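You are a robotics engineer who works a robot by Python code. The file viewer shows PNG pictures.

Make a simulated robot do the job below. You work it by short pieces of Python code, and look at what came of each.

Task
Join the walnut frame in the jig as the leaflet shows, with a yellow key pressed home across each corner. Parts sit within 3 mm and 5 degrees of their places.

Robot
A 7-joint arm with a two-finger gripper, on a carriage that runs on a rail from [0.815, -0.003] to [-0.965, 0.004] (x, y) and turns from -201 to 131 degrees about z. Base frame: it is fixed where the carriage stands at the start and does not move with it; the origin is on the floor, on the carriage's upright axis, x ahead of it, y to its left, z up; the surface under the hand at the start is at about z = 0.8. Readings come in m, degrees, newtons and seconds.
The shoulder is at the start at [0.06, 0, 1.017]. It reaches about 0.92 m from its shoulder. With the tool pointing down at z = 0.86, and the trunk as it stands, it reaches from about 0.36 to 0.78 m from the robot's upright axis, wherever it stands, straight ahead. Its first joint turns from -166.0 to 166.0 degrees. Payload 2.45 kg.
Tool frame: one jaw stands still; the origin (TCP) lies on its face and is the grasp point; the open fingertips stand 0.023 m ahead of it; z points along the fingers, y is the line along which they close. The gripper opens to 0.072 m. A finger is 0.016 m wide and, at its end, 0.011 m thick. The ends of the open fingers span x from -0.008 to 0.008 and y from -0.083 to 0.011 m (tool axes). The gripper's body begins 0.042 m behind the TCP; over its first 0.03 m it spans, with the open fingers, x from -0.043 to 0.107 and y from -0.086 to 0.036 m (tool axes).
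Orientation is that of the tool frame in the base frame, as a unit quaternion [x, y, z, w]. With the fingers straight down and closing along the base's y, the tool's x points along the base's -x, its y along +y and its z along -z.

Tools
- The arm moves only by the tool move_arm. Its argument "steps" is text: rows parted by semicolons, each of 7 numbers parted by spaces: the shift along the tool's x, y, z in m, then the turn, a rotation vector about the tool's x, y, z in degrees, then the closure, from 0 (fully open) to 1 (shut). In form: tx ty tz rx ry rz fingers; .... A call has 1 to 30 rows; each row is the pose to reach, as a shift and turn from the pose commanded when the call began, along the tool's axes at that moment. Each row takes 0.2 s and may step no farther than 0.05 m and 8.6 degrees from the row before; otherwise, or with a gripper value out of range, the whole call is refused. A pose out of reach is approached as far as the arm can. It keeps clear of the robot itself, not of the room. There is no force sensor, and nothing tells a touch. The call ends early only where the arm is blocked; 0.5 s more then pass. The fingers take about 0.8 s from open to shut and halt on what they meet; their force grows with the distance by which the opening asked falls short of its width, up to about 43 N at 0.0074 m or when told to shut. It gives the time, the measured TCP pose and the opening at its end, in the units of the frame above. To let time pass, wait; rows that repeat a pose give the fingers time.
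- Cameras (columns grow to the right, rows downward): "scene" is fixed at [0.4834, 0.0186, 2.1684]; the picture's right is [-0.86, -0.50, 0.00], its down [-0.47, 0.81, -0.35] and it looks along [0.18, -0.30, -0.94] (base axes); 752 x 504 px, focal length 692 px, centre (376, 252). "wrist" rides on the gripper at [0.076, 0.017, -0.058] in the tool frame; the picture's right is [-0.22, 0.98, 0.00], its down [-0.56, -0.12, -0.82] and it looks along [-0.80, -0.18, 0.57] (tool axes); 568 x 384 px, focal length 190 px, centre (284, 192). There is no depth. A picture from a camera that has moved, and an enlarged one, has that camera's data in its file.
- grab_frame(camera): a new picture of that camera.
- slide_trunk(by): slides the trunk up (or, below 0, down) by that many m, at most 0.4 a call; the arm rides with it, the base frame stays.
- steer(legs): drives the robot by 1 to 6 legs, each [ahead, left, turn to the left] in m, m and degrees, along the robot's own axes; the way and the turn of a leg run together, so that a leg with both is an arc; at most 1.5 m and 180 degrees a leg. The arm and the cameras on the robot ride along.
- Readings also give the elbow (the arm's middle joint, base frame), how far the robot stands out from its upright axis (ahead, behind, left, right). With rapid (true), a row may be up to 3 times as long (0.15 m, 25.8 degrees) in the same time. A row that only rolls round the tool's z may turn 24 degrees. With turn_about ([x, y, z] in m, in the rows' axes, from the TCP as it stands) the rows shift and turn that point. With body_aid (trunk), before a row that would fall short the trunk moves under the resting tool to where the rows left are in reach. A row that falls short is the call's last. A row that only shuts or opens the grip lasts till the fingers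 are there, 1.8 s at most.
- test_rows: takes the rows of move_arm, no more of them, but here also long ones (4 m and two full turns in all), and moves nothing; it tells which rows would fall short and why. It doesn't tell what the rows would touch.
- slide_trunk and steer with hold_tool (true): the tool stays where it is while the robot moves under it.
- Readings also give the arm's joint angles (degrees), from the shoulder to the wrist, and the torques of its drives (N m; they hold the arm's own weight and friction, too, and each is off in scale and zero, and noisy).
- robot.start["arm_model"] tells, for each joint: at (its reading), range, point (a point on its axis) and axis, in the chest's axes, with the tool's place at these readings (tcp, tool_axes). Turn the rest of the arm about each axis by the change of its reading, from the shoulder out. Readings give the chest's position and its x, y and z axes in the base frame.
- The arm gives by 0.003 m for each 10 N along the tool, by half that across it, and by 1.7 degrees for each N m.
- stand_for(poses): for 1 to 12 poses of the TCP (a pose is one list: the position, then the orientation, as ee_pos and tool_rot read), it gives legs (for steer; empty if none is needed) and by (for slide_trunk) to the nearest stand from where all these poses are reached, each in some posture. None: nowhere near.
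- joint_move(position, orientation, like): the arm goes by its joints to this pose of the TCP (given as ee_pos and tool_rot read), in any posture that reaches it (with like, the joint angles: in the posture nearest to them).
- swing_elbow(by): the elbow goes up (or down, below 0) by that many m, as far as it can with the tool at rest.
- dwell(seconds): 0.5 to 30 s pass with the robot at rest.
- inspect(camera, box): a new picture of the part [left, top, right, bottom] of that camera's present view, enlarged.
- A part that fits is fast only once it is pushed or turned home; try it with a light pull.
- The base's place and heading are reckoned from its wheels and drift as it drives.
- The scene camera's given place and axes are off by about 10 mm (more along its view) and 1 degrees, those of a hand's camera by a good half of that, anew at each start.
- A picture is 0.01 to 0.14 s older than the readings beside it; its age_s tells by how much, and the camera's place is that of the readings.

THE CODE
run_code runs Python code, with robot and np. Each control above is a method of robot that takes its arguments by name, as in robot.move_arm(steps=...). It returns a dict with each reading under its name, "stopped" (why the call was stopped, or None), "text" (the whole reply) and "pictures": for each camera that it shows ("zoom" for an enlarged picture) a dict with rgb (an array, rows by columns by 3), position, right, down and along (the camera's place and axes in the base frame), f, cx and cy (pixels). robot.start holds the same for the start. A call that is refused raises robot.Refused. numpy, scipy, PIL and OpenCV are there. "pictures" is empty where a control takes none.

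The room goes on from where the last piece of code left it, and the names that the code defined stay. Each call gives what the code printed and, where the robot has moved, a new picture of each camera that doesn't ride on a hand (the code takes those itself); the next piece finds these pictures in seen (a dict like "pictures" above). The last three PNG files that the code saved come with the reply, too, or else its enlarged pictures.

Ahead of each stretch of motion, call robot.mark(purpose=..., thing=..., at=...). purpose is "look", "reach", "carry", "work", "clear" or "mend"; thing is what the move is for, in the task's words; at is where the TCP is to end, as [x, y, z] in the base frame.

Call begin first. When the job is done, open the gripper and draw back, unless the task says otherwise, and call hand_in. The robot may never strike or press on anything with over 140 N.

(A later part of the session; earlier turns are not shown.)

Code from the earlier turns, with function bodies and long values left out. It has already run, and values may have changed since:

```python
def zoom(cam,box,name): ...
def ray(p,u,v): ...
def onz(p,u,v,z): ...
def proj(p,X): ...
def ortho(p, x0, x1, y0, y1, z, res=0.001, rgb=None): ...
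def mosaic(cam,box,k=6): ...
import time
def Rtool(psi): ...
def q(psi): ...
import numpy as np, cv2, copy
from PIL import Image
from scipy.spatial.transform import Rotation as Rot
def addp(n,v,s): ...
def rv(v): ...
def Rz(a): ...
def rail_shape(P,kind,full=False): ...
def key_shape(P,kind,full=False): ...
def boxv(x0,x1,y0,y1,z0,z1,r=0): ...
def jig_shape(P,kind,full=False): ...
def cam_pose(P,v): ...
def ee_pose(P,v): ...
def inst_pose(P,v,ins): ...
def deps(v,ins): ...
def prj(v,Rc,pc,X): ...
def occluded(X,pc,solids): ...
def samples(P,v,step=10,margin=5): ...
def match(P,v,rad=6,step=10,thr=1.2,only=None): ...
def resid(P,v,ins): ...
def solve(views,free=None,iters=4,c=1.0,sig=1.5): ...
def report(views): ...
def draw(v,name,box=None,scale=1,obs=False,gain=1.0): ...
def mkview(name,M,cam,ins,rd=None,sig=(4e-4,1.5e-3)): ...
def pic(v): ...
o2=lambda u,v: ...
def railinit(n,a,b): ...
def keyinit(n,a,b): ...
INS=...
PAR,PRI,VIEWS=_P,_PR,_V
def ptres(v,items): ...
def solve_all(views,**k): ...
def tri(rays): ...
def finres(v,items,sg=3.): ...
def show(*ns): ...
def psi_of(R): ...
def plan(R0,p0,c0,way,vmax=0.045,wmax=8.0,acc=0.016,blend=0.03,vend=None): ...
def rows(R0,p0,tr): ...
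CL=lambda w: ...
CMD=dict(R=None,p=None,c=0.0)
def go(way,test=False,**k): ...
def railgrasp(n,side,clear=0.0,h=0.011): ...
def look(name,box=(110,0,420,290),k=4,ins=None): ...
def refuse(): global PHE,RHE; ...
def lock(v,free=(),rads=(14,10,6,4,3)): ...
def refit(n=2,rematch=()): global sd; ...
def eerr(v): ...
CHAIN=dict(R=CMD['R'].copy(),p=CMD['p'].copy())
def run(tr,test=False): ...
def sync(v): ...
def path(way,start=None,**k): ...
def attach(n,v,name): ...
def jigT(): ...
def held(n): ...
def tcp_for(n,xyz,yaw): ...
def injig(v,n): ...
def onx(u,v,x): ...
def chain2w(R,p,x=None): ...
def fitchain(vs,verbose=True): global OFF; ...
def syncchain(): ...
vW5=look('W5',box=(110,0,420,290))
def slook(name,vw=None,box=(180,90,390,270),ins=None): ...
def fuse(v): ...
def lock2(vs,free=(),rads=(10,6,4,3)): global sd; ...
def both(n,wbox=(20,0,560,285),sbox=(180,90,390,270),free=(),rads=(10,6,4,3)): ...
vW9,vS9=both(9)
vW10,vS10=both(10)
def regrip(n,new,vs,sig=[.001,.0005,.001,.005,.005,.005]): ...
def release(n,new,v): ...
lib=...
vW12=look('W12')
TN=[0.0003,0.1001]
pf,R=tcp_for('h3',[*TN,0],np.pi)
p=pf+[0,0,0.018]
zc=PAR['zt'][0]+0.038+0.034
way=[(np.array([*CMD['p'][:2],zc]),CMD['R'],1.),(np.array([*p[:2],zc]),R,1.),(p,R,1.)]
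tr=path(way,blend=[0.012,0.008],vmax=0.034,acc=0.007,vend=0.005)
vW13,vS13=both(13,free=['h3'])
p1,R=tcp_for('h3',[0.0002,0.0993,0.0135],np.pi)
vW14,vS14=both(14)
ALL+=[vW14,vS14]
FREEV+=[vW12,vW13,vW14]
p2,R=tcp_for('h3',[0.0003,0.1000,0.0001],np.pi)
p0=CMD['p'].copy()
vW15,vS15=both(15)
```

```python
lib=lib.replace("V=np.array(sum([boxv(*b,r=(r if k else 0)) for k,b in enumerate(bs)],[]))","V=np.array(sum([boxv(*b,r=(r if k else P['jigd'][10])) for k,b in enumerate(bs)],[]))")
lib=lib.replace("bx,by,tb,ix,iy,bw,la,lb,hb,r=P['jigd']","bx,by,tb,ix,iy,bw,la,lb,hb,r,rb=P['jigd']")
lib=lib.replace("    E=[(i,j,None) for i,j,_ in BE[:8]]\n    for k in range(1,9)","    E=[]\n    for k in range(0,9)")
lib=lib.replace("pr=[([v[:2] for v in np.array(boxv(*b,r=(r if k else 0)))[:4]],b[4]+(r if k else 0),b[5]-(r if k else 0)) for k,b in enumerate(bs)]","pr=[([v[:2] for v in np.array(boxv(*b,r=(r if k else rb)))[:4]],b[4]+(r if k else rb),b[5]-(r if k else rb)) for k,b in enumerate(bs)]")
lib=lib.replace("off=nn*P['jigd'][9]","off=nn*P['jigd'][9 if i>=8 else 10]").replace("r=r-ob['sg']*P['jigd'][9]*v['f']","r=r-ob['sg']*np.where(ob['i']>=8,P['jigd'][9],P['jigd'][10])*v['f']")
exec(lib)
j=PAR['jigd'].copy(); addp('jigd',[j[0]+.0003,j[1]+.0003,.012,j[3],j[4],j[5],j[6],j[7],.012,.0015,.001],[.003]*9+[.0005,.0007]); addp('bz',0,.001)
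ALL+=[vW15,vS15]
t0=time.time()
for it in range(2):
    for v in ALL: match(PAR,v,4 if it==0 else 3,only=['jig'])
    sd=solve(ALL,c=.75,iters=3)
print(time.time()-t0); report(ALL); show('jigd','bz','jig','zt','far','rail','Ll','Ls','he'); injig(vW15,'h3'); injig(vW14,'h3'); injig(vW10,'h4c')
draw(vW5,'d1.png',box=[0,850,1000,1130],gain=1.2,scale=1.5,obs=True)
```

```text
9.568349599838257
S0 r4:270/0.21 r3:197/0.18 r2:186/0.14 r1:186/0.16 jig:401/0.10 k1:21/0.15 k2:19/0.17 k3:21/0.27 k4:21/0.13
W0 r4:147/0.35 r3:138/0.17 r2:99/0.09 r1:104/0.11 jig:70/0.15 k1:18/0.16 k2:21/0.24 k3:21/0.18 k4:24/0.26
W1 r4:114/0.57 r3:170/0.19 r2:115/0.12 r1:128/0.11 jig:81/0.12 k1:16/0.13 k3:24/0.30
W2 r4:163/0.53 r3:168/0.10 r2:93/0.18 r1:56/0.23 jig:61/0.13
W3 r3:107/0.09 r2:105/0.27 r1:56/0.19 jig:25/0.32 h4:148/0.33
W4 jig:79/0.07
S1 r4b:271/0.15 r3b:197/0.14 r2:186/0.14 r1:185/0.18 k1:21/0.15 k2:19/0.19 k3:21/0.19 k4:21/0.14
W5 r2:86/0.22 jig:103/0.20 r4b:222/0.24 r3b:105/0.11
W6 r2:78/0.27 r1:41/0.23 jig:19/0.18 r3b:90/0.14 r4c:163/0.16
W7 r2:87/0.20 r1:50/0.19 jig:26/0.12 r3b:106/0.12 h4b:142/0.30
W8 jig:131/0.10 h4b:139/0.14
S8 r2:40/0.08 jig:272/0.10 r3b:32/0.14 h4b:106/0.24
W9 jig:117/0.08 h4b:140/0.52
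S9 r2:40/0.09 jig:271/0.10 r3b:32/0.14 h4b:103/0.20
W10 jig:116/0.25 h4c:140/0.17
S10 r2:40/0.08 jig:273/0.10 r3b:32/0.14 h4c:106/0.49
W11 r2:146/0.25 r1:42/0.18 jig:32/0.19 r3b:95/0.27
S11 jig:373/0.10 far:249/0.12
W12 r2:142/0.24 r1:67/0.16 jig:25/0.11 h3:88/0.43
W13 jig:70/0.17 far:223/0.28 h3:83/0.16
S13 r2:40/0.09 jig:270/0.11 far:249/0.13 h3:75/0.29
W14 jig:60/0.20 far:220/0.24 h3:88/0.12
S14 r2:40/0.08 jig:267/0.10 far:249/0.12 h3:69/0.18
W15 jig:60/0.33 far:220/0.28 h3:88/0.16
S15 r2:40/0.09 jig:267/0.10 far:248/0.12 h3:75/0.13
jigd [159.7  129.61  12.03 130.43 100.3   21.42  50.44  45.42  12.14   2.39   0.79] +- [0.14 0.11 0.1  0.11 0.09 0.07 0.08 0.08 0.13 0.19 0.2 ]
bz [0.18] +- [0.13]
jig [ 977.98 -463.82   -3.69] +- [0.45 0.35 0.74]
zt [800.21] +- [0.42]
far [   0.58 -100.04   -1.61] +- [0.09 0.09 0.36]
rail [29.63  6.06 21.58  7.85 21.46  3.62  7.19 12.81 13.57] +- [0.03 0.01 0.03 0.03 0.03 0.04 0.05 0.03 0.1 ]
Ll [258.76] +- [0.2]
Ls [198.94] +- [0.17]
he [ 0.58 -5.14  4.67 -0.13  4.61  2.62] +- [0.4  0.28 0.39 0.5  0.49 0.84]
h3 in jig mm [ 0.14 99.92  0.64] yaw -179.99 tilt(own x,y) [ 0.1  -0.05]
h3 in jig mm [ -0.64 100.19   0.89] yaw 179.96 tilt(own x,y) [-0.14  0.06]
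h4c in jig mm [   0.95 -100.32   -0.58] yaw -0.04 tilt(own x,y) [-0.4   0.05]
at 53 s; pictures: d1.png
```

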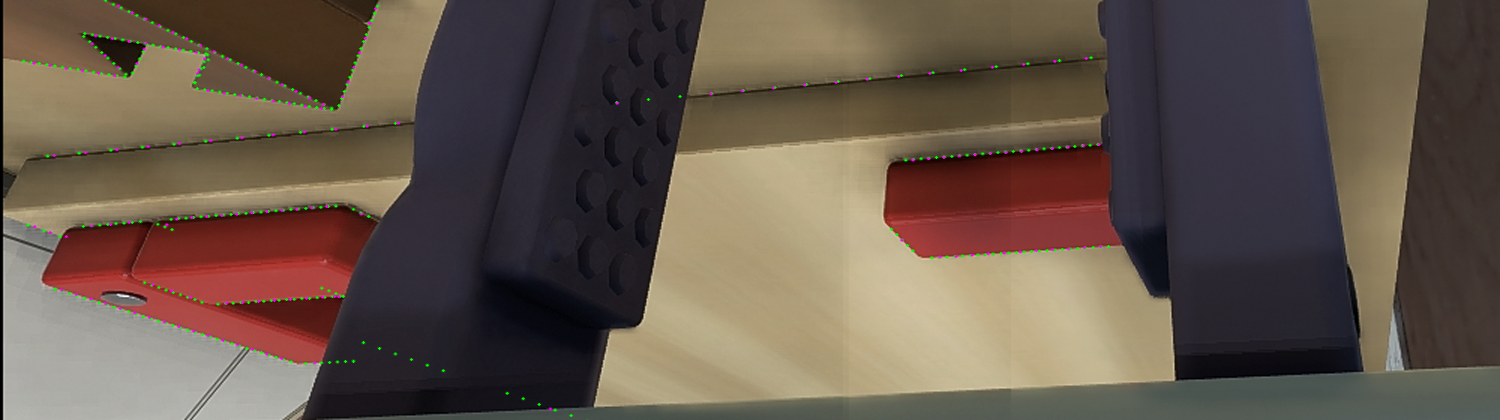

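```python
release('h3','near',vW15); fitchain(FREEV,False)
op=0.044; p0,R0=CMD['p'].copy(),CMD['R'].copy()
robot.mark(purpose='clear',thing='second long side of the walnut frame',at=[float(x) for x in p0+[0,0.002,0.03]])
run([(p0,R0,CL(op)),(p0+[0,0.002,0.003],R0,CL(op)),(p0+[0,0.003,0.014],R0,CL(op)),(p0+[0,0.003,0.030],R0,CL(op))])
syncchain()
p,R=railgrasp('r2','outer',0.001,h=0.0112); p2,_=railgrasp('r2','outer',0.004,h=0.0112); print(p,psi_of(R))
robot.mark(purpose='reach',thing='first short side of the walnut frame',at=[float(x) for x in p])
way=[(CMD['p']+[-0.03,-0.012,0.012],CMD['R'],CL(op)),(p2+[0,0,0.05],R,CL(op)),(p2+[0,0,0.007],R,CL(op)),(p,R,CL(op))]
tr=path(way,blend=[0.02,0.03,0.005],vend=0.005); run([(a,b,CL(op)) for a,b,c in tr])
vW16=look('W16'); lock(vW16); report([vW16]); eerr(vW16)
vS16=slook('S16')
for rad in(4,3): match(PAR,vS16,rad); sd=solve([vS16],free=['near'])
report([vS16]); show('far','near')
draw(vW16,'d1.png',box=[0,0,1240,1160],gain=1.3,scale=.7); draw(vS16,'d2.png',gain=1.3,scale=.9)
```

```text
n 4 t 54.0 stopped None pos [0.9787, -0.3592, 0.8744] err mm [-1.5  1.5 -1. ] deg [-0.32  0.02  0.07] grip 0.0438 
  q [4.7, 31.6, -3.6, 126.8, -2.3, 24.9, -61.8] tau [-0.68, -18.17, -0.17, -5.02, -0.29, 0.01, -0.14] []
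[ 0.6714 -0.4828  0.8344] 97.49970605858893
n 15 t 57.3 stopped None pos [0.6719, -0.4842, 0.8336] err mm [ 0.5 -1.4 -0.8] deg [-0.24  0.1  -0.28] grip 0.0438 
  q [55.4, 40.0, 2.3, 119.0, -10.2, 24.2, -107.6] tau [-0.41, -20.0, -0.13, -4.92, -0.12, -0.14, -0.17] []
raw (array([ 0.0747,  0.0169, -0.0581]), array([-0.0012, -0.0022, -0.0028]))
W16 r2:101/0.37 r1:96/0.27 jig:104/0.15 far:10/0.27 near:18/1.05
W16 actual [ 0.6719 -0.483   0.8331] psi 97.37 tilt [-0.19 -0.09] | vs cmd mm [ 0.55 -0.23 -1.29] [-0.19 -0.09 -0.13]
S16 jig:236/0.12 far:201/0.11 near:190/0.20
far [   0.58 -100.04   -1.61] +- 
near [    0.59    99.47 -3141.84] +- [0.15 0.05 0.69]
at 57 s; pictures: scene, d1.png, d2.png
```

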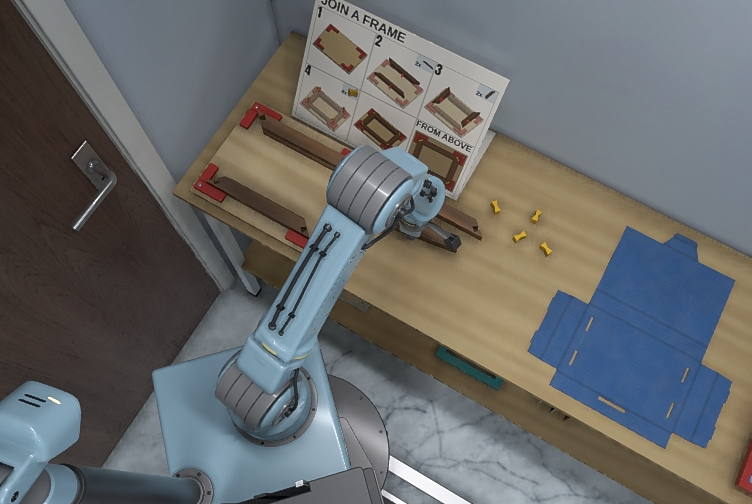

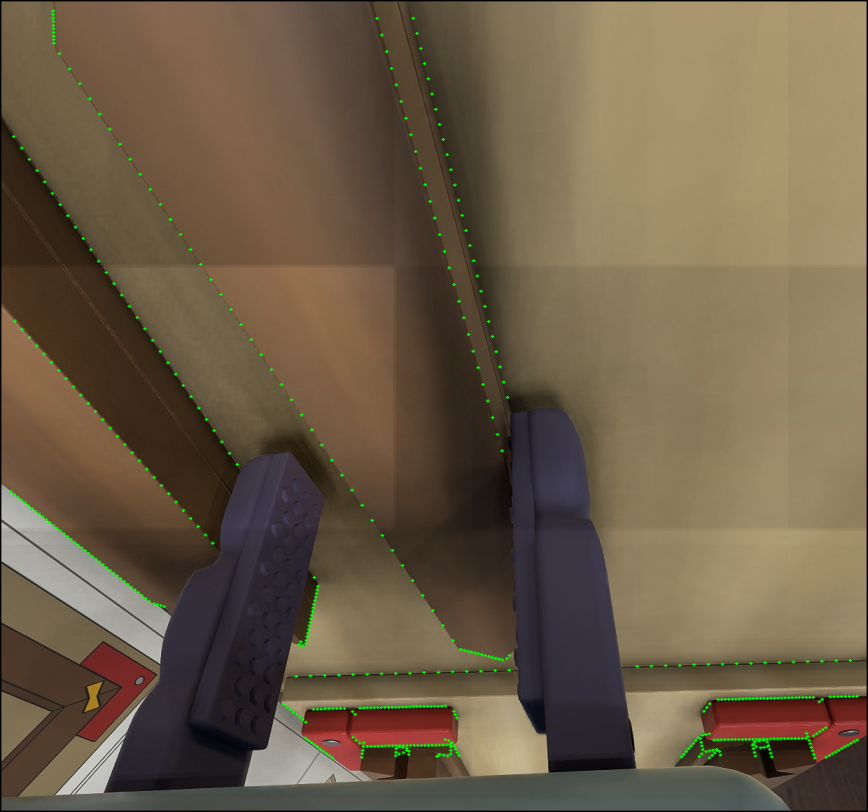

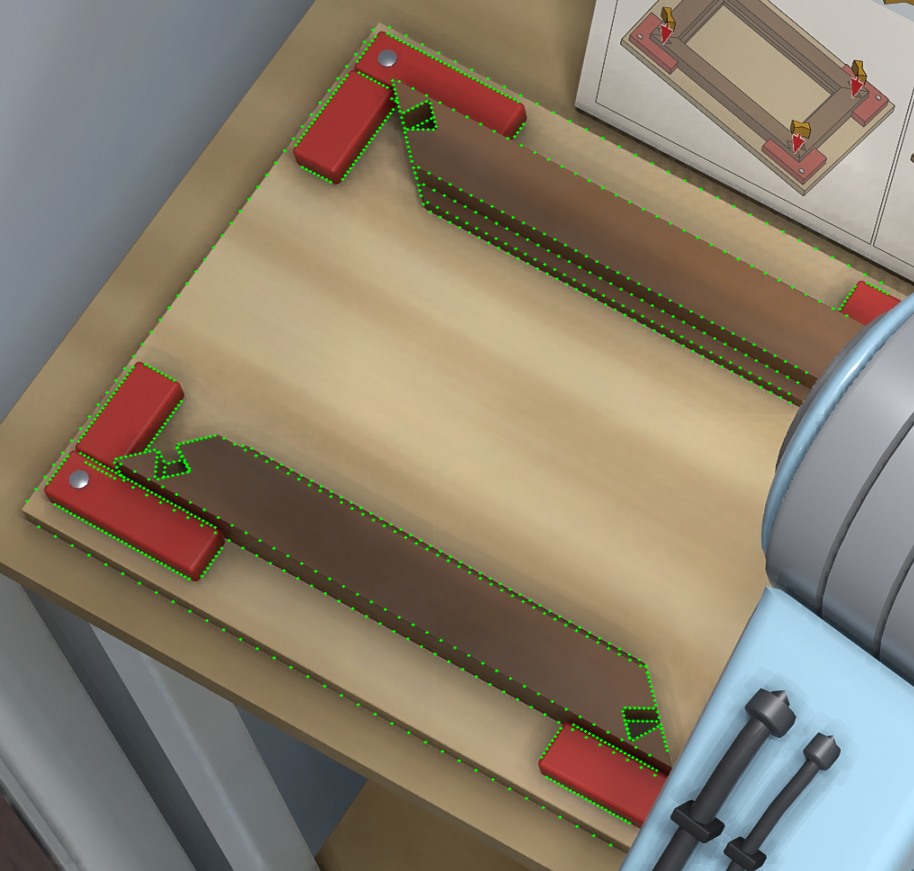

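```python
ALL+=[vW16,vS16]; FREEV.append(vW16)
p0,R0=CMD['p']+[0,0,0.0005],CMD['R'].copy()
run([(p0,R0,1.0)])
attach('r2',vW16,'h2'); PAR['h2'][1]=0.0002; PRI['h2']=(PAR['h2'].copy(),np.array([.001,.001,.001,.01,.006,.01])); vW16['ins']=[i for i in vW16['ins'] if i[1]!='h2']+[('short','r2','table')]
vW17=look('W17',k=6,box=(150,20,430,280)); vW17['skip']=['h2']; lock(vW17); vW17['skip']=[]; lock(vW17,free=['h2']); report([vW17]); eerr(vW17); print(PAR['h2']*1000)
lib=lib.replace("for i,j,f in BE[:8]]","for i,j,f in BE[:(12 if k else 8)]]").replace("if Ls<1: continue","if Ls<.5: continue"); exec(lib)
ALL.append(vW17)
for it in range(2):
    for v in ALL: match(PAR,v,4 if it==0 else 3,only=['jig'])
    sd=solve(ALL,c=.75,iters=3)
show('jigd','bz','jig','zt','far','near','rail','Ll','Ls','he')
draw(vW17,'d1.png',box=[330,1330,830,1540],gain=1.3,scale=3,obs=True); draw(vW9,'d2.png',box=[1620,680,2160,980],gain=1.3,scale=2.5,obs=True)
```

```text
n 1 t 58.3 stopped None pos [0.6719, -0.4842, 0.8336] err mm [ 0.5 -1.4 -1.3] deg [-0.24  0.1  -0.05] grip 0.0289 
  q [55.4, 40.0, 2.3, 119.0, -10.2, 24.2, -107.6] tau [0.23, -20.57, 0.93, -5.06, 0.02, -0.09, -0.21] []
raw (array([ 0.0746,  0.0172, -0.0582]), array([-0.0011, -0.0021,  0.0011]))
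W17 r1:97/0.25 jig:134/0.27 far:19/0.34 near:35/0.62 h2:94/0.11
W17 actual [ 0.6718 -0.4828  0.8333] psi 97.29 tilt [-0.21 -0.04] | vs cmd mm [ 0.47 -0.02 -1.62] [-0.21 -0.04 -0.21]
[ 0.7744  0.0979 33.0046  9.2019 -0.2719  0.6075]
jigd [159.71 129.67  12.1  130.45 100.37  21.37  50.45  45.45  11.98   2.18   0.92] +- [0.13 0.11 0.07 0.11 0.08 0.06 0.07 0.07 0.08 0.13 0.17]
bz [0.14] +- [0.09]
jig [ 978.04 -463.95   -3.46] +- [0.42 0.33 0.72]
zt [800.19] +- [0.38]
far [   0.6  -100.06   -1.54] +- [0.08 0.08 0.32]
near [    0.58    99.54 -3142.09] +- [0.15 0.09 0.62]
rail [29.64  6.06 21.57  7.84 21.47  3.61  7.2  12.82 13.59] +- [0.03 0.01 0.02 0.03 0.03 0.03 0.04 0.03 0.09]
Ll [258.84] +- [0.19]
Ls [199.01] +- [0.16]
he [ 0.53 -5.16  4.71  0.02  4.42  2.51] +- [0.37 0.27 0.36 0.45 0.46 0.81]
at 58 s; pictures: scene, d1.png, d2.png
```

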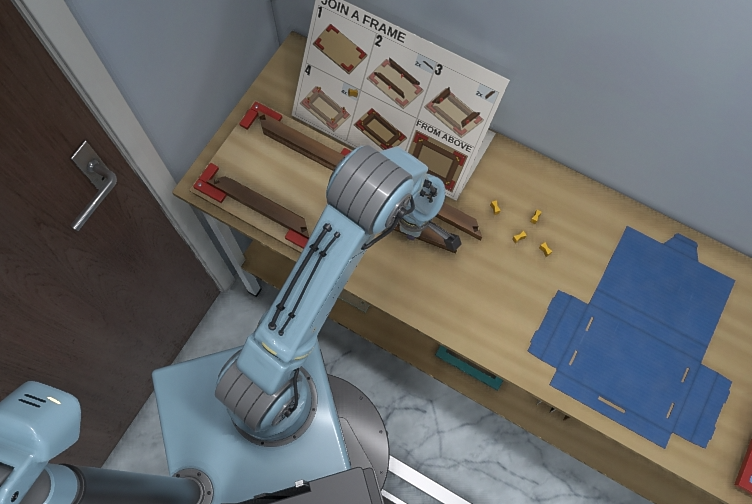

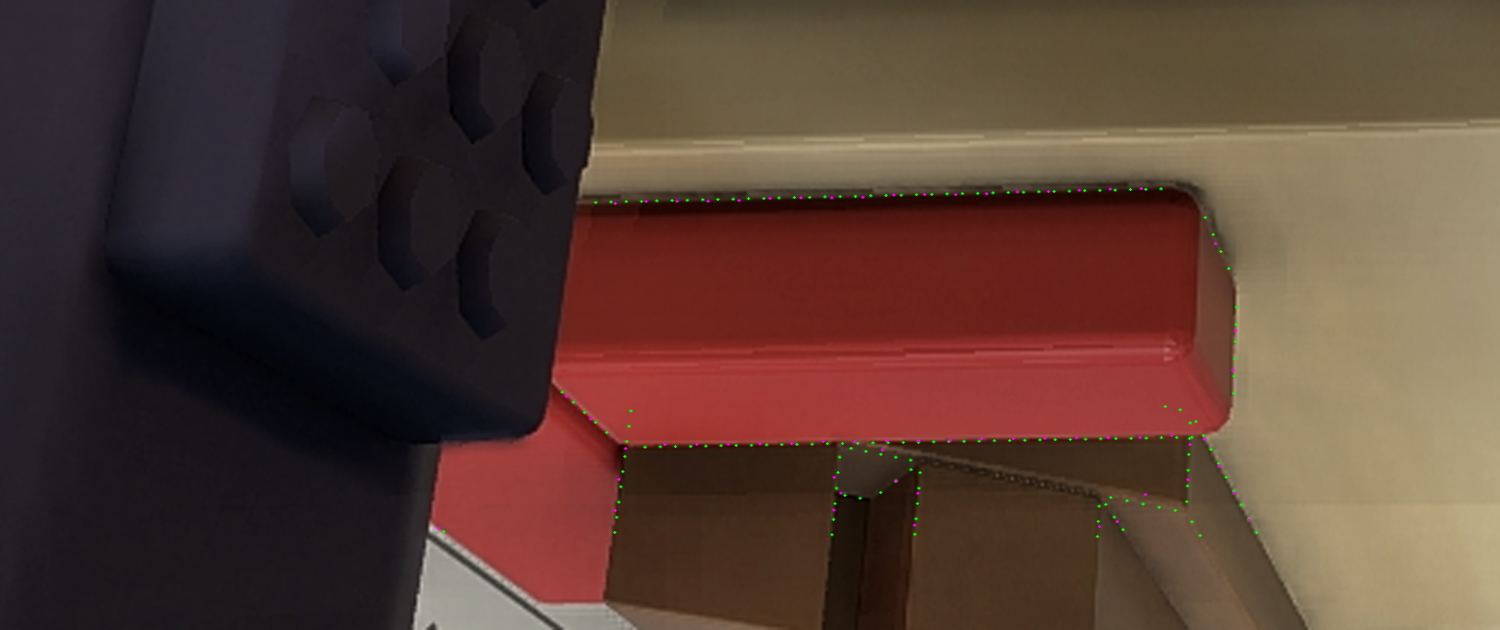

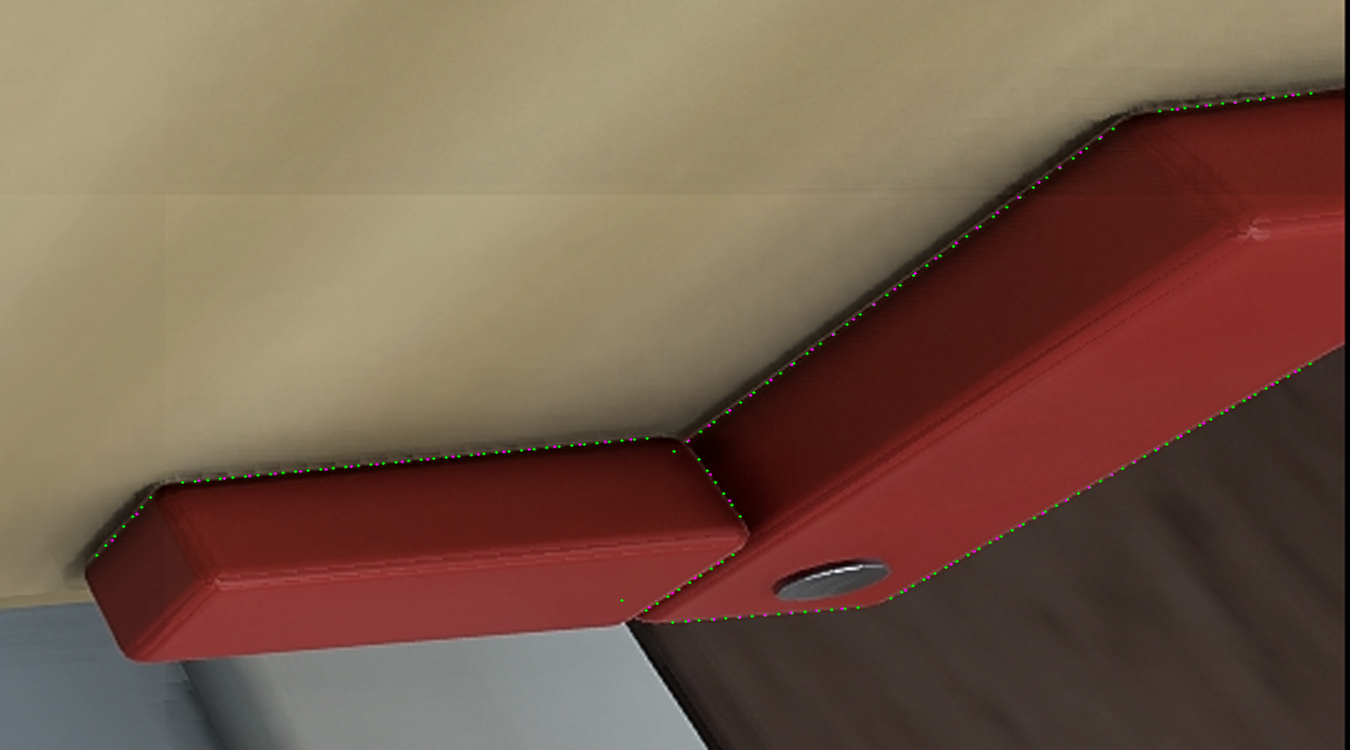

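```python
fitchain(FREEV,False); syncchain()
pf,R=tcp_for('h2',[0.1302,0,0],np.pi/2); p,_=tcp_for('h2',[0.1352,0,0.0175],np.pi/2); print(p,psi_of(R))
zc=PAR['zt'][0]+0.048+0.033
way=[(np.array([*CMD['p'][:2],zc]),CMD['R'],1.),(np.array([*p[:2],zc]),R,1.),(p,R,1.)]
tr=path(way,blend=[0.018,0.008],vmax=0.034,wmax=7.8,acc=0.007,vend=0.004); run(tr,test=True)
robot.mark(purpose='carry',thing='first short side of the walnut frame',at=[float(x) for x in pf])
run(tr)
vW18,vS18=both(18,free=['h2']); injig(vW18,'h2'); show('h2')
draw(vW18,'d1.png',box=[0,0,2160,1140],gain=1.3,scale=.6); draw(vS18,'d2.png',box=[0,0,1260,1080],scale=.9,gain=1.3)
```

```text
[ 1.113  -0.4651  0.8628] -0.3043609763032808
22 every row is in reach
n 22 t 63.0 stopped None pos [1.1145, -0.4637, 0.8621] err mm [ 1.5  1.4 -0.7] deg [0.19 0.01 0.47] grip 0.0289 
  q [-14.1, 50.8, -28.1, 91.7, 17.4, 52.9, 4.0] tau [-0.13, -23.94, -3.35, -6.43, -0.08, -0.06, -0.19] []
raw (array([ 0.076 ,  0.0172, -0.0574]), array([-0.0004, -0.0025,  0.0023]))
W18 r1:36/0.41 jig:104/0.23 far:149/0.34 near:72/0.43 h2:95/0.13
S18 jig:333/0.11 far:248/0.12 near:194/0.19 h2:155/0.32
W18 actual [ 1.1136 -0.4633  0.8617] psi 0.08 tilt [ 0.08 -0.32] | vs cmd mm [ 0.68  1.77 -1.1 ] [0.11 0.02 0.38]
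h2 in jig mm [135.97   1.53  16.46] yaw 90.37 tilt(own x,y) [-0.26 -0.15]
h2 [ 0.4   0.19 32.98  4.34  0.16  0.72] +- [0.08 0.04 0.08 1.71 1.21 0.76]
at 63 s; pictures: scene, d1.png, d2.png
```

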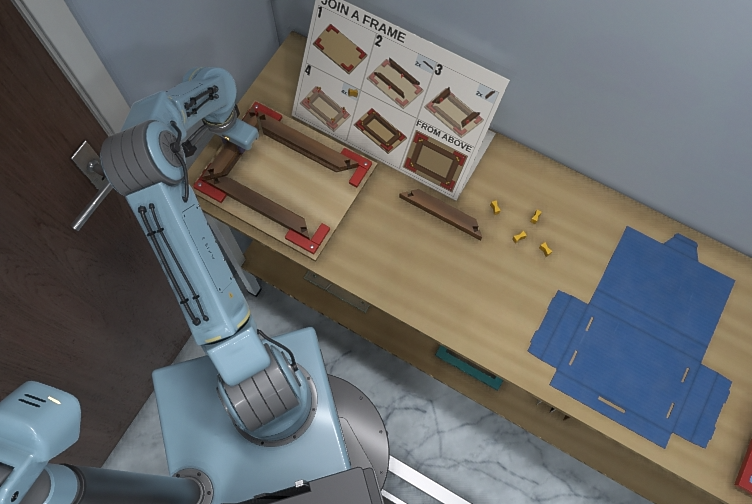

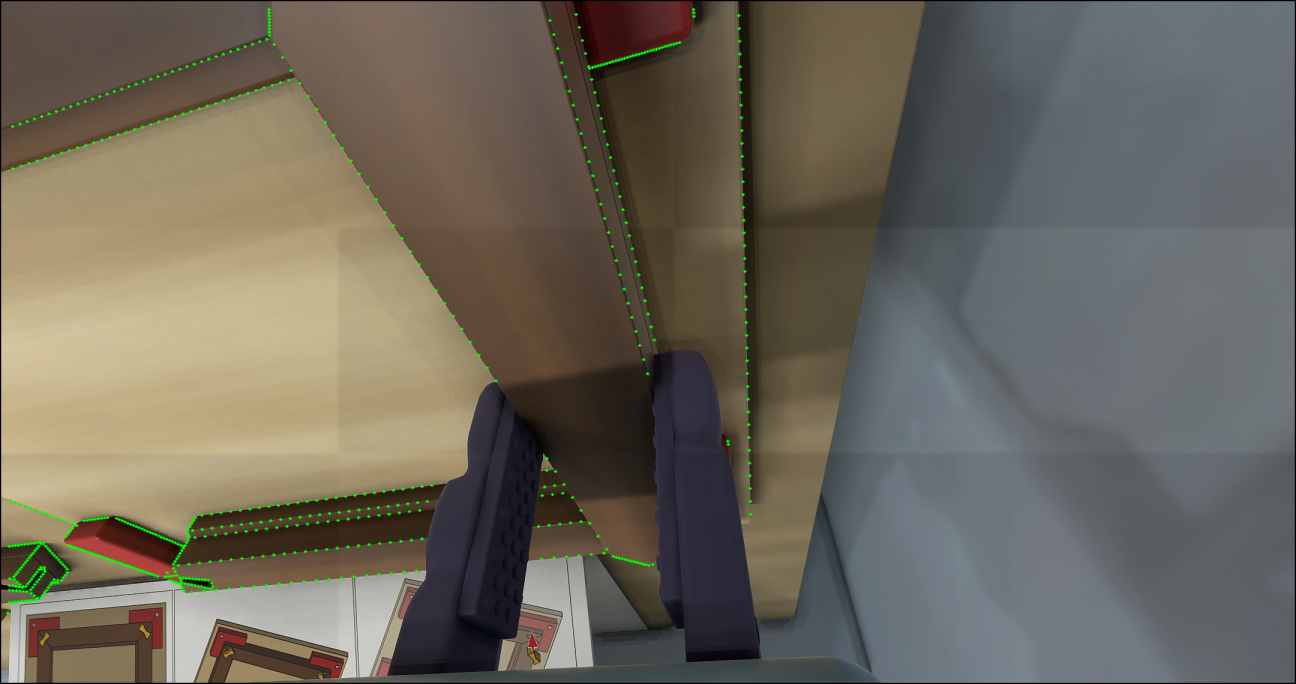

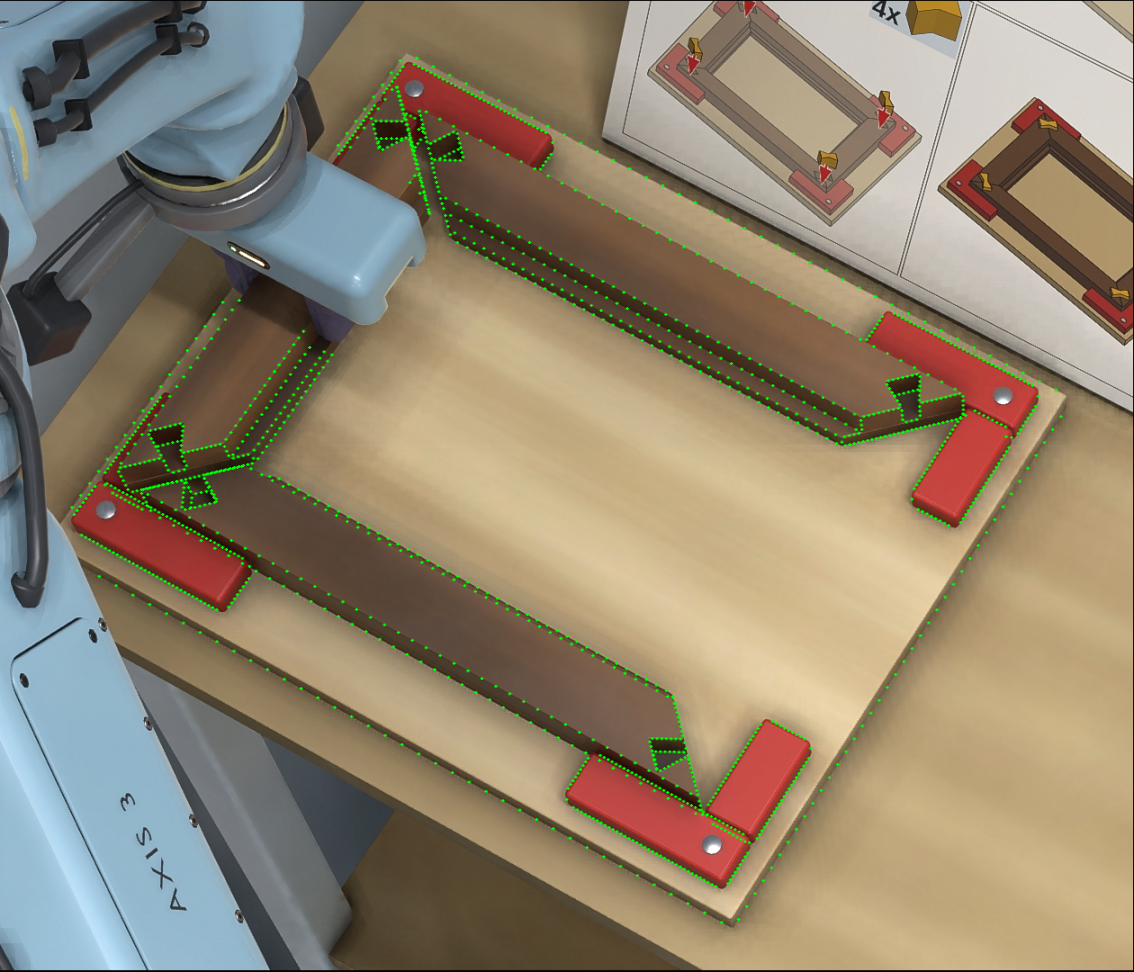

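```python
ALL+=[vW18,vS18]; refuse(); refit(2,[vW18,vS18]); show('far','near','he','jigd'); injig(vW18,'h2'); FREEV.append(vW18); fitchain(FREEV,True)
def syncmix(v,a=0.5):
    Rc,pc=chain2w(CHAIN['R'],CHAIN['p']); Ra,pa=ee_pose(PAR,v)
    CMD['p']=pc+a*(pa-pc); CMD['R']=rv(a*Rot.from_matrix(Ra@Rc.T).as_rotvec())@Rc
syncmix(vW18,0.5)
p,R=tcp_for('h2',[0.1304,-0.0001,0.0148],np.pi/2)
run(path([(p,R,1.)],vmax=0.002,acc=0.0015,vend=0.0008))
vW19,vS19=both(19,rads=(6,4,3)); injig(vW19,'h2')
draw(vS19,'d2.png',box=[50,30,650,700],scale=1.4,gain=1.3)
```

```text
far [   0.6  -100.1    -1.54] +- [0.07 0.08 0.29]
near [    0.57    99.57 -3142.14] +- [0.11 0.08 0.36]
he [ 0.21 -5.4   4.88  0.15  4.68  2.43] +- [0.3  0.23 0.33 0.44 0.45 0.78]
jigd [159.73 129.71  12.09 130.46 100.41  21.37  50.46  45.46  11.99   2.2    0.91] +- [0.12 0.1  0.07 0.1  0.08 0.05 0.07 0.06 0.07 0.12 0.16]
h2 in jig mm [135.97   1.57  16.49] yaw 90.36 tilt(own x,y) [-0.24 -0.17]
OFF [-0.13 -0.11  0.74  0.3  -0.05  0.33]
W1 [-0.18 -0.07 -0.6 ] [-0.06 -0.02  0.06]
W2 [ 0.96 -1.97  1.45] [ 0.15 -0.09 -0.27]
W3 [-0.01 -0.57 -0.43] [-0.02 -0.17 -0.14]
W4 [2.02 1.46 0.92] [-0.3   0.08  0.26]
W5 [-0.45 -0.75  0.25] [-0.05  0.04 -0.13]
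W6 [-1.32 -0.68 -0.34] [-0.05  0.02 -0.14]
W7 [-0.52 -0.01  0.11] [-0.02  0.07 -0.11]
W8 [-0.44  0.26 -1.93] [-0.17 -0.09  0.01]
W9 [-0.27  0.63  0.22] [0.02 0.03 0.01]
W11 [0.07 0.72 0.14] [ 0.07  0.12 -0.07]
W12 [0.08 0.05 0.32] [ 0.07  0.18 -0.09]
W13 [ 0.28 -0.22  1.24] [ 0.01 -0.01 -0.07]
W14 [-0.81  0.14  0.26] [ 0.21 -0.05 -0.14]
W16 [ 0.45 -0.41 -1.14] [-0.18 -0.07 -0.17]
W18 [ 1.04  1.64 -0.91] [0.12 0.   0.36]
n 5 t 64.3 stopped None pos [1.1079, -0.4644, 0.8597] err mm [-0.8  0.4 -0.3] deg [-0.    0.16 -0.05] grip 0.0289 
  q [-14.1, 50.8, -28.4, 92.4, 17.5, 52.3, 4.2] tau [-0.47, -24.1, -3.93, -7.12, -0.27, 0.13, -0.11] []
raw (array([ 0.0755,  0.0189, -0.0586]), array([-0.0004, -0.0016,  0.0015]))
W19 r1:48/0.30 jig:117/0.38 k1:6/0.63 far:144/0.30 near:41/1.15 h2:94/0.14
S19 jig:333/0.11 far:248/0.12 near:186/0.52 h2:147/0.41
W19 actual [ 1.1084 -0.4641  0.8602] psi -0.37 tilt [-0.13  0.06] | vs cmd mm [-0.35  0.64  0.21] [-0.06  0.14 -0.09]
h2 in jig mm [129.97   0.5   15.01] yaw 89.91 tilt(own x,y) [0.14 0.06]
at 64 s; pictures: scene, d2.png
```

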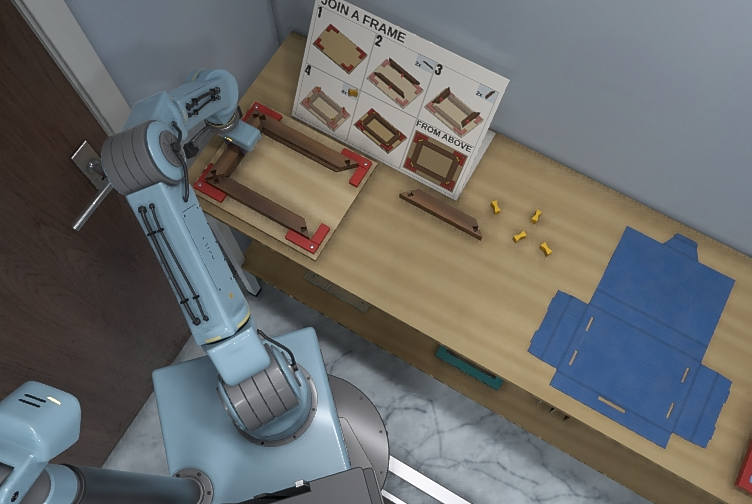

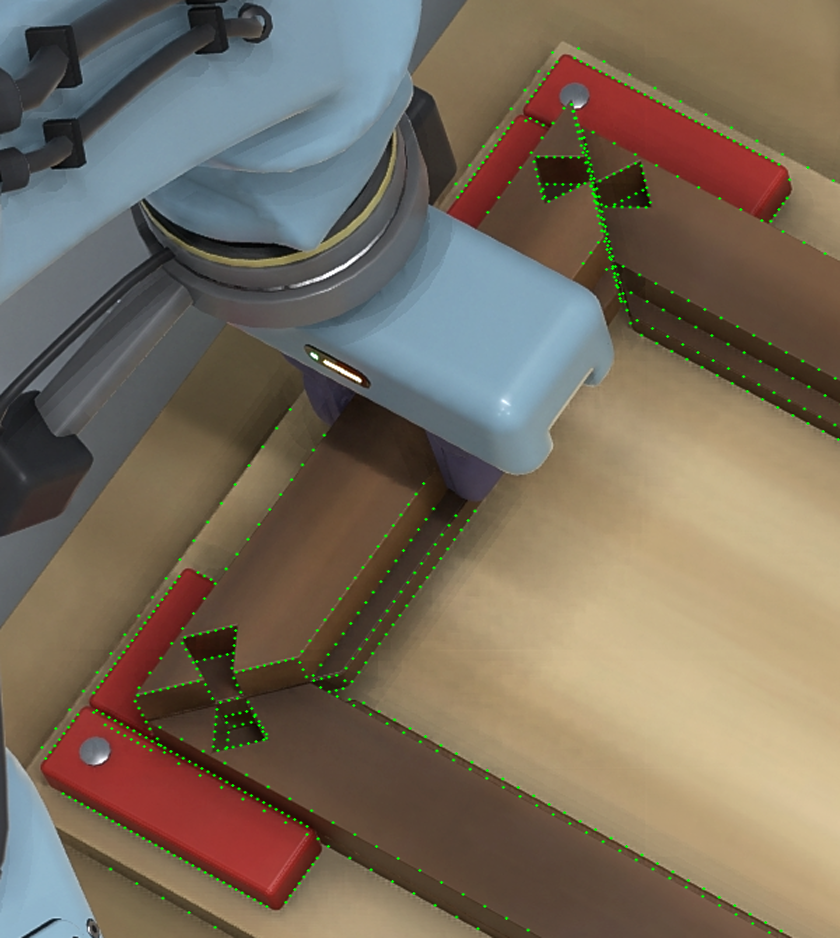

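```python
NV={}
def renew(old,vs,sig=(.002,.002,.01)):
    base=old.split('_')[0]; NV[base]=NV.get(base,0)+1; new='%s_%d'%(base,NV[base])
    addp(new,PAR[old],sig); ins=INS.pop(old); INS[new]=(ins[0],new)+tuple(ins[2:])
    for v in vs: v['ins']=[INS[new] if i[1]==old else i for i in v['ins']]
    return new
def cur(base): return [n for n in INS if n.split('_')[0]==base][0]
a=renew('near',[vW19,vS19]); b=renew('far',[vW19,vS19])
lock2([vW19,vS19],[a,b],(5,3,3)); report([vW19,vS19]); show(a,b); injig(vW19,'h2'); eerr(vW19)
draw(vW19,'d1.png',box=[0,0,1400,1140],gain=1.5,scale=.8)
```

```text
W19 r1:48/0.33 jig:126/0.31 k1:6/0.64 far_1:144/0.33 near_1:67/0.50 h2:94/0.14
S19 jig:333/0.11 far_1:248/0.12 near_1:193/0.26 h2:145/0.42
near_1 [    0.39    99.71 -3141.18] +- [0.15 0.03 0.45]
far_1 [   0.58 -100.1    -1.65] +- [0.13 0.04 0.61]
h2 in jig mm [130.02   0.15  14.8 ] yaw 89.86 tilt(own x,y) [0.16 0.1 ]
W19 actual [ 1.1085 -0.4645  0.86  ] psi -0.42 tilt [-0.18  0.09] | vs cmd mm [-0.29  0.31 -0.  ] [-0.1   0.16 -0.14]
at 64 s; pictures: d1.png
```

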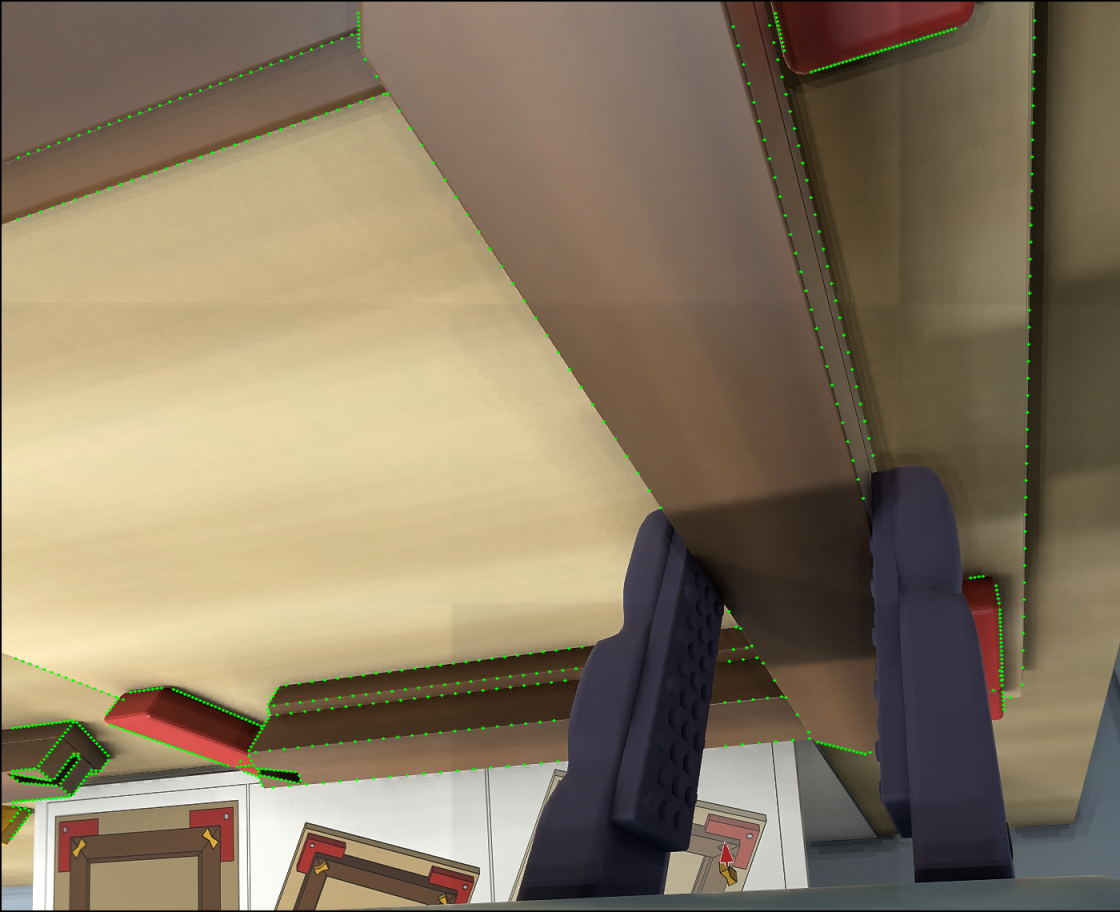

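```python
ALL+=[vW19,vS19]; sync(vW19)
p1,R=tcp_for('h2',[0.1296,-0.0001,0.0142],np.pi/2); p2,_=tcp_for('h2',[0.1296,-0.0001,0.009],np.pi/2); p3,_=tcp_for('h2',[0.1299,-0.0001,0.0],np.pi/2)
run([(p1,R,1.)]+path([(p2,R,1.),(p3,R,1.)],start=(p1,R,1.),blend=0.001,vmax=0.003,acc=0.002,vend=0.0015))
vW20=look('W20',box=(20,0,560,285)); vS20=slook('S20',vW20)
a=renew(cur('near'),[vW20,vS20]); b=renew(cur('far'),[vW20,vS20]); c=renew('h2',[vW20,vS20],sig=[.0005,.0003,.0005,.005,.005,.005])
lock2([vW20,vS20],[a,b,c],(8,5,3,3)); report([vW20,vS20]); show(a,b,c); injig(vW20,c); eerr(vW20)
draw(vS20,'d2.png',box=[50,30,650,700],scale=1.4,gain=1.3)
```

```text
n 8 t 66.3 stopped None pos [1.1067, -0.4641, 0.8448] err mm [-1.5  0.7 -0.4] deg [-0.    0.16 -0.05] grip 0.0289 
  q [-13.6, 52.0, -27.7, 92.6, 18.7, 50.6, 4.1] tau [-0.4, -23.78, -3.71, -6.62, -0.22, -0.01, -0.18] []
raw (array([ 0.0746,  0.0183, -0.0594]), array([-0.0008, -0.0011,  0.0001]))
W20 r1:36/0.56 jig:129/0.39 h2_1:94/0.14 near_2:81/0.97 far_2:163/0.38
S20 jig:334/0.11 h2_1:131/0.36 near_2:183/0.40 far_2:249/0.12
near_2 [    0.3    100.12 -3142.98] +- [0.12 0.04 0.48]
far_2 [   0.25 -100.22   -0.73] +- [0.12 0.04 0.6 ]
h2_1 [ 0.15  0.03 33.2   5.29 -0.13  0.61] +- [0.06 0.04 0.07 1.84 1.1  0.76]
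h2_1 in jig mm [129.49   0.17   0.46] yaw 89.88 tilt(own x,y) [0.23 0.05]
W20 actual [ 1.108  -0.4645  0.8457] psi -0.40 tilt [-0.11  0.12] | vs cmd mm [-0.28  0.32  0.52] [-0.03  0.2  -0.13]
at 66 s; pictures: scene, d2.png
```

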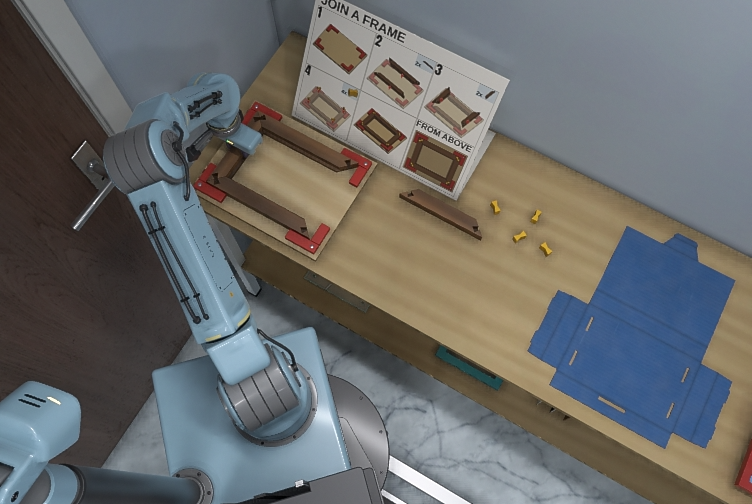

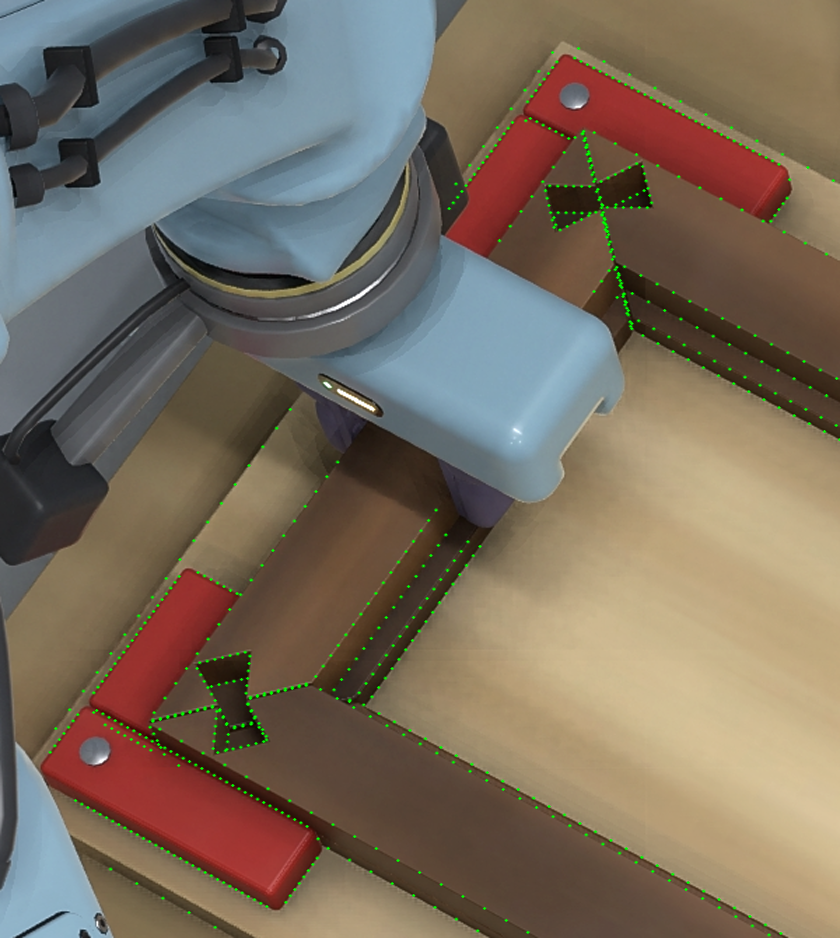

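```python
ALL+=[vW20,vS20]; sync(vW20); h=cur('h2')
p1,R=tcp_for(h,[0.13045,-0.0001,0.0004],np.radians(90.03))
run([(p1,R,1.),(p1,R,1.)])
vW21=look('W21',box=(20,0,560,285)); vS21=slook('S21',vW21)
c=renew(h,[vW21,vS21],sig=[.0005,.0003,.0005,.005,.005,.005])
lock2([vW21,vS21],[c],(6,4,3,3)); report([vW21,vS21]); injig(vW21,c); eerr(vW21)
def jortho(v,x0,x1,y0,y1,z,res=0.0001):
    Rj,pj=jigT(); xs=np.arange(x0,x1,res); ys=np.arange(y1,y0,-res); X,Y=np.meshgrid(xs,ys)
    uv=proj(pic(v),np.c_[X.ravel(),Y.ravel(),np.full(X.size,z)]@Rj.T+pj)-0.5
    return cv2.remap(v['rgb'],uv[:,0].reshape(X.shape).astype('f4'),uv[:,1].reshape(X.shape).astype('f4'),cv2.INTER_CUBIC)
def corners(v,z=0.0218,gain=1.8,name='c.png',res=0.0001):
    rws=[np.hstack([jortho(v,sx*.115-.03,sx*.115+.03-1e-7,sy*.085-.027,sy*.085+.027-1e-7,z,res) for sx in(-1,1)]) for sy in(1,-1)]
    Image.fromarray(np.clip(np.vstack(rws)*float(gain),0,255).astype('u1')).save(name)
corners(vS21)
```

```text
n 2 t 66.8 stopped None pos [1.1082, -0.4646, 0.8454] err mm [-0.6  0.2 -0.3] deg [ 0.22 -0.05 -0.07] grip 0.0289 
  q [-13.3, 52.1, -27.4, 92.4, 18.8, 50.7, 3.8] tau [-1.47, -24.22, -2.94, -6.91, 0.18, 0.13, -0.14] []
raw (array([ 0.0759,  0.0177, -0.0585]), array([-0.0015,  0.0003, -0.0016]))
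W21 r1:32/0.35 jig:112/0.33 near_2:44/0.74 far_2:170/0.33 h2_2:94/0.19
S21 jig:331/0.11 near_2:182/0.39 far_2:249/0.12 h2_2:136/0.44
h2_2 in jig mm [130.14   0.31   0.9 ] yaw 90.03 tilt(own x,y) [-0.13 -0.28]
W21 actual [ 1.1084 -0.4645  0.8462] psi -0.25 tilt [ 0.22 -0.23] | vs cmd mm [-0.36  0.28  0.53] [ 0.27 -0.12  0.01]
at 67 s; pictures: scene, c.png
```

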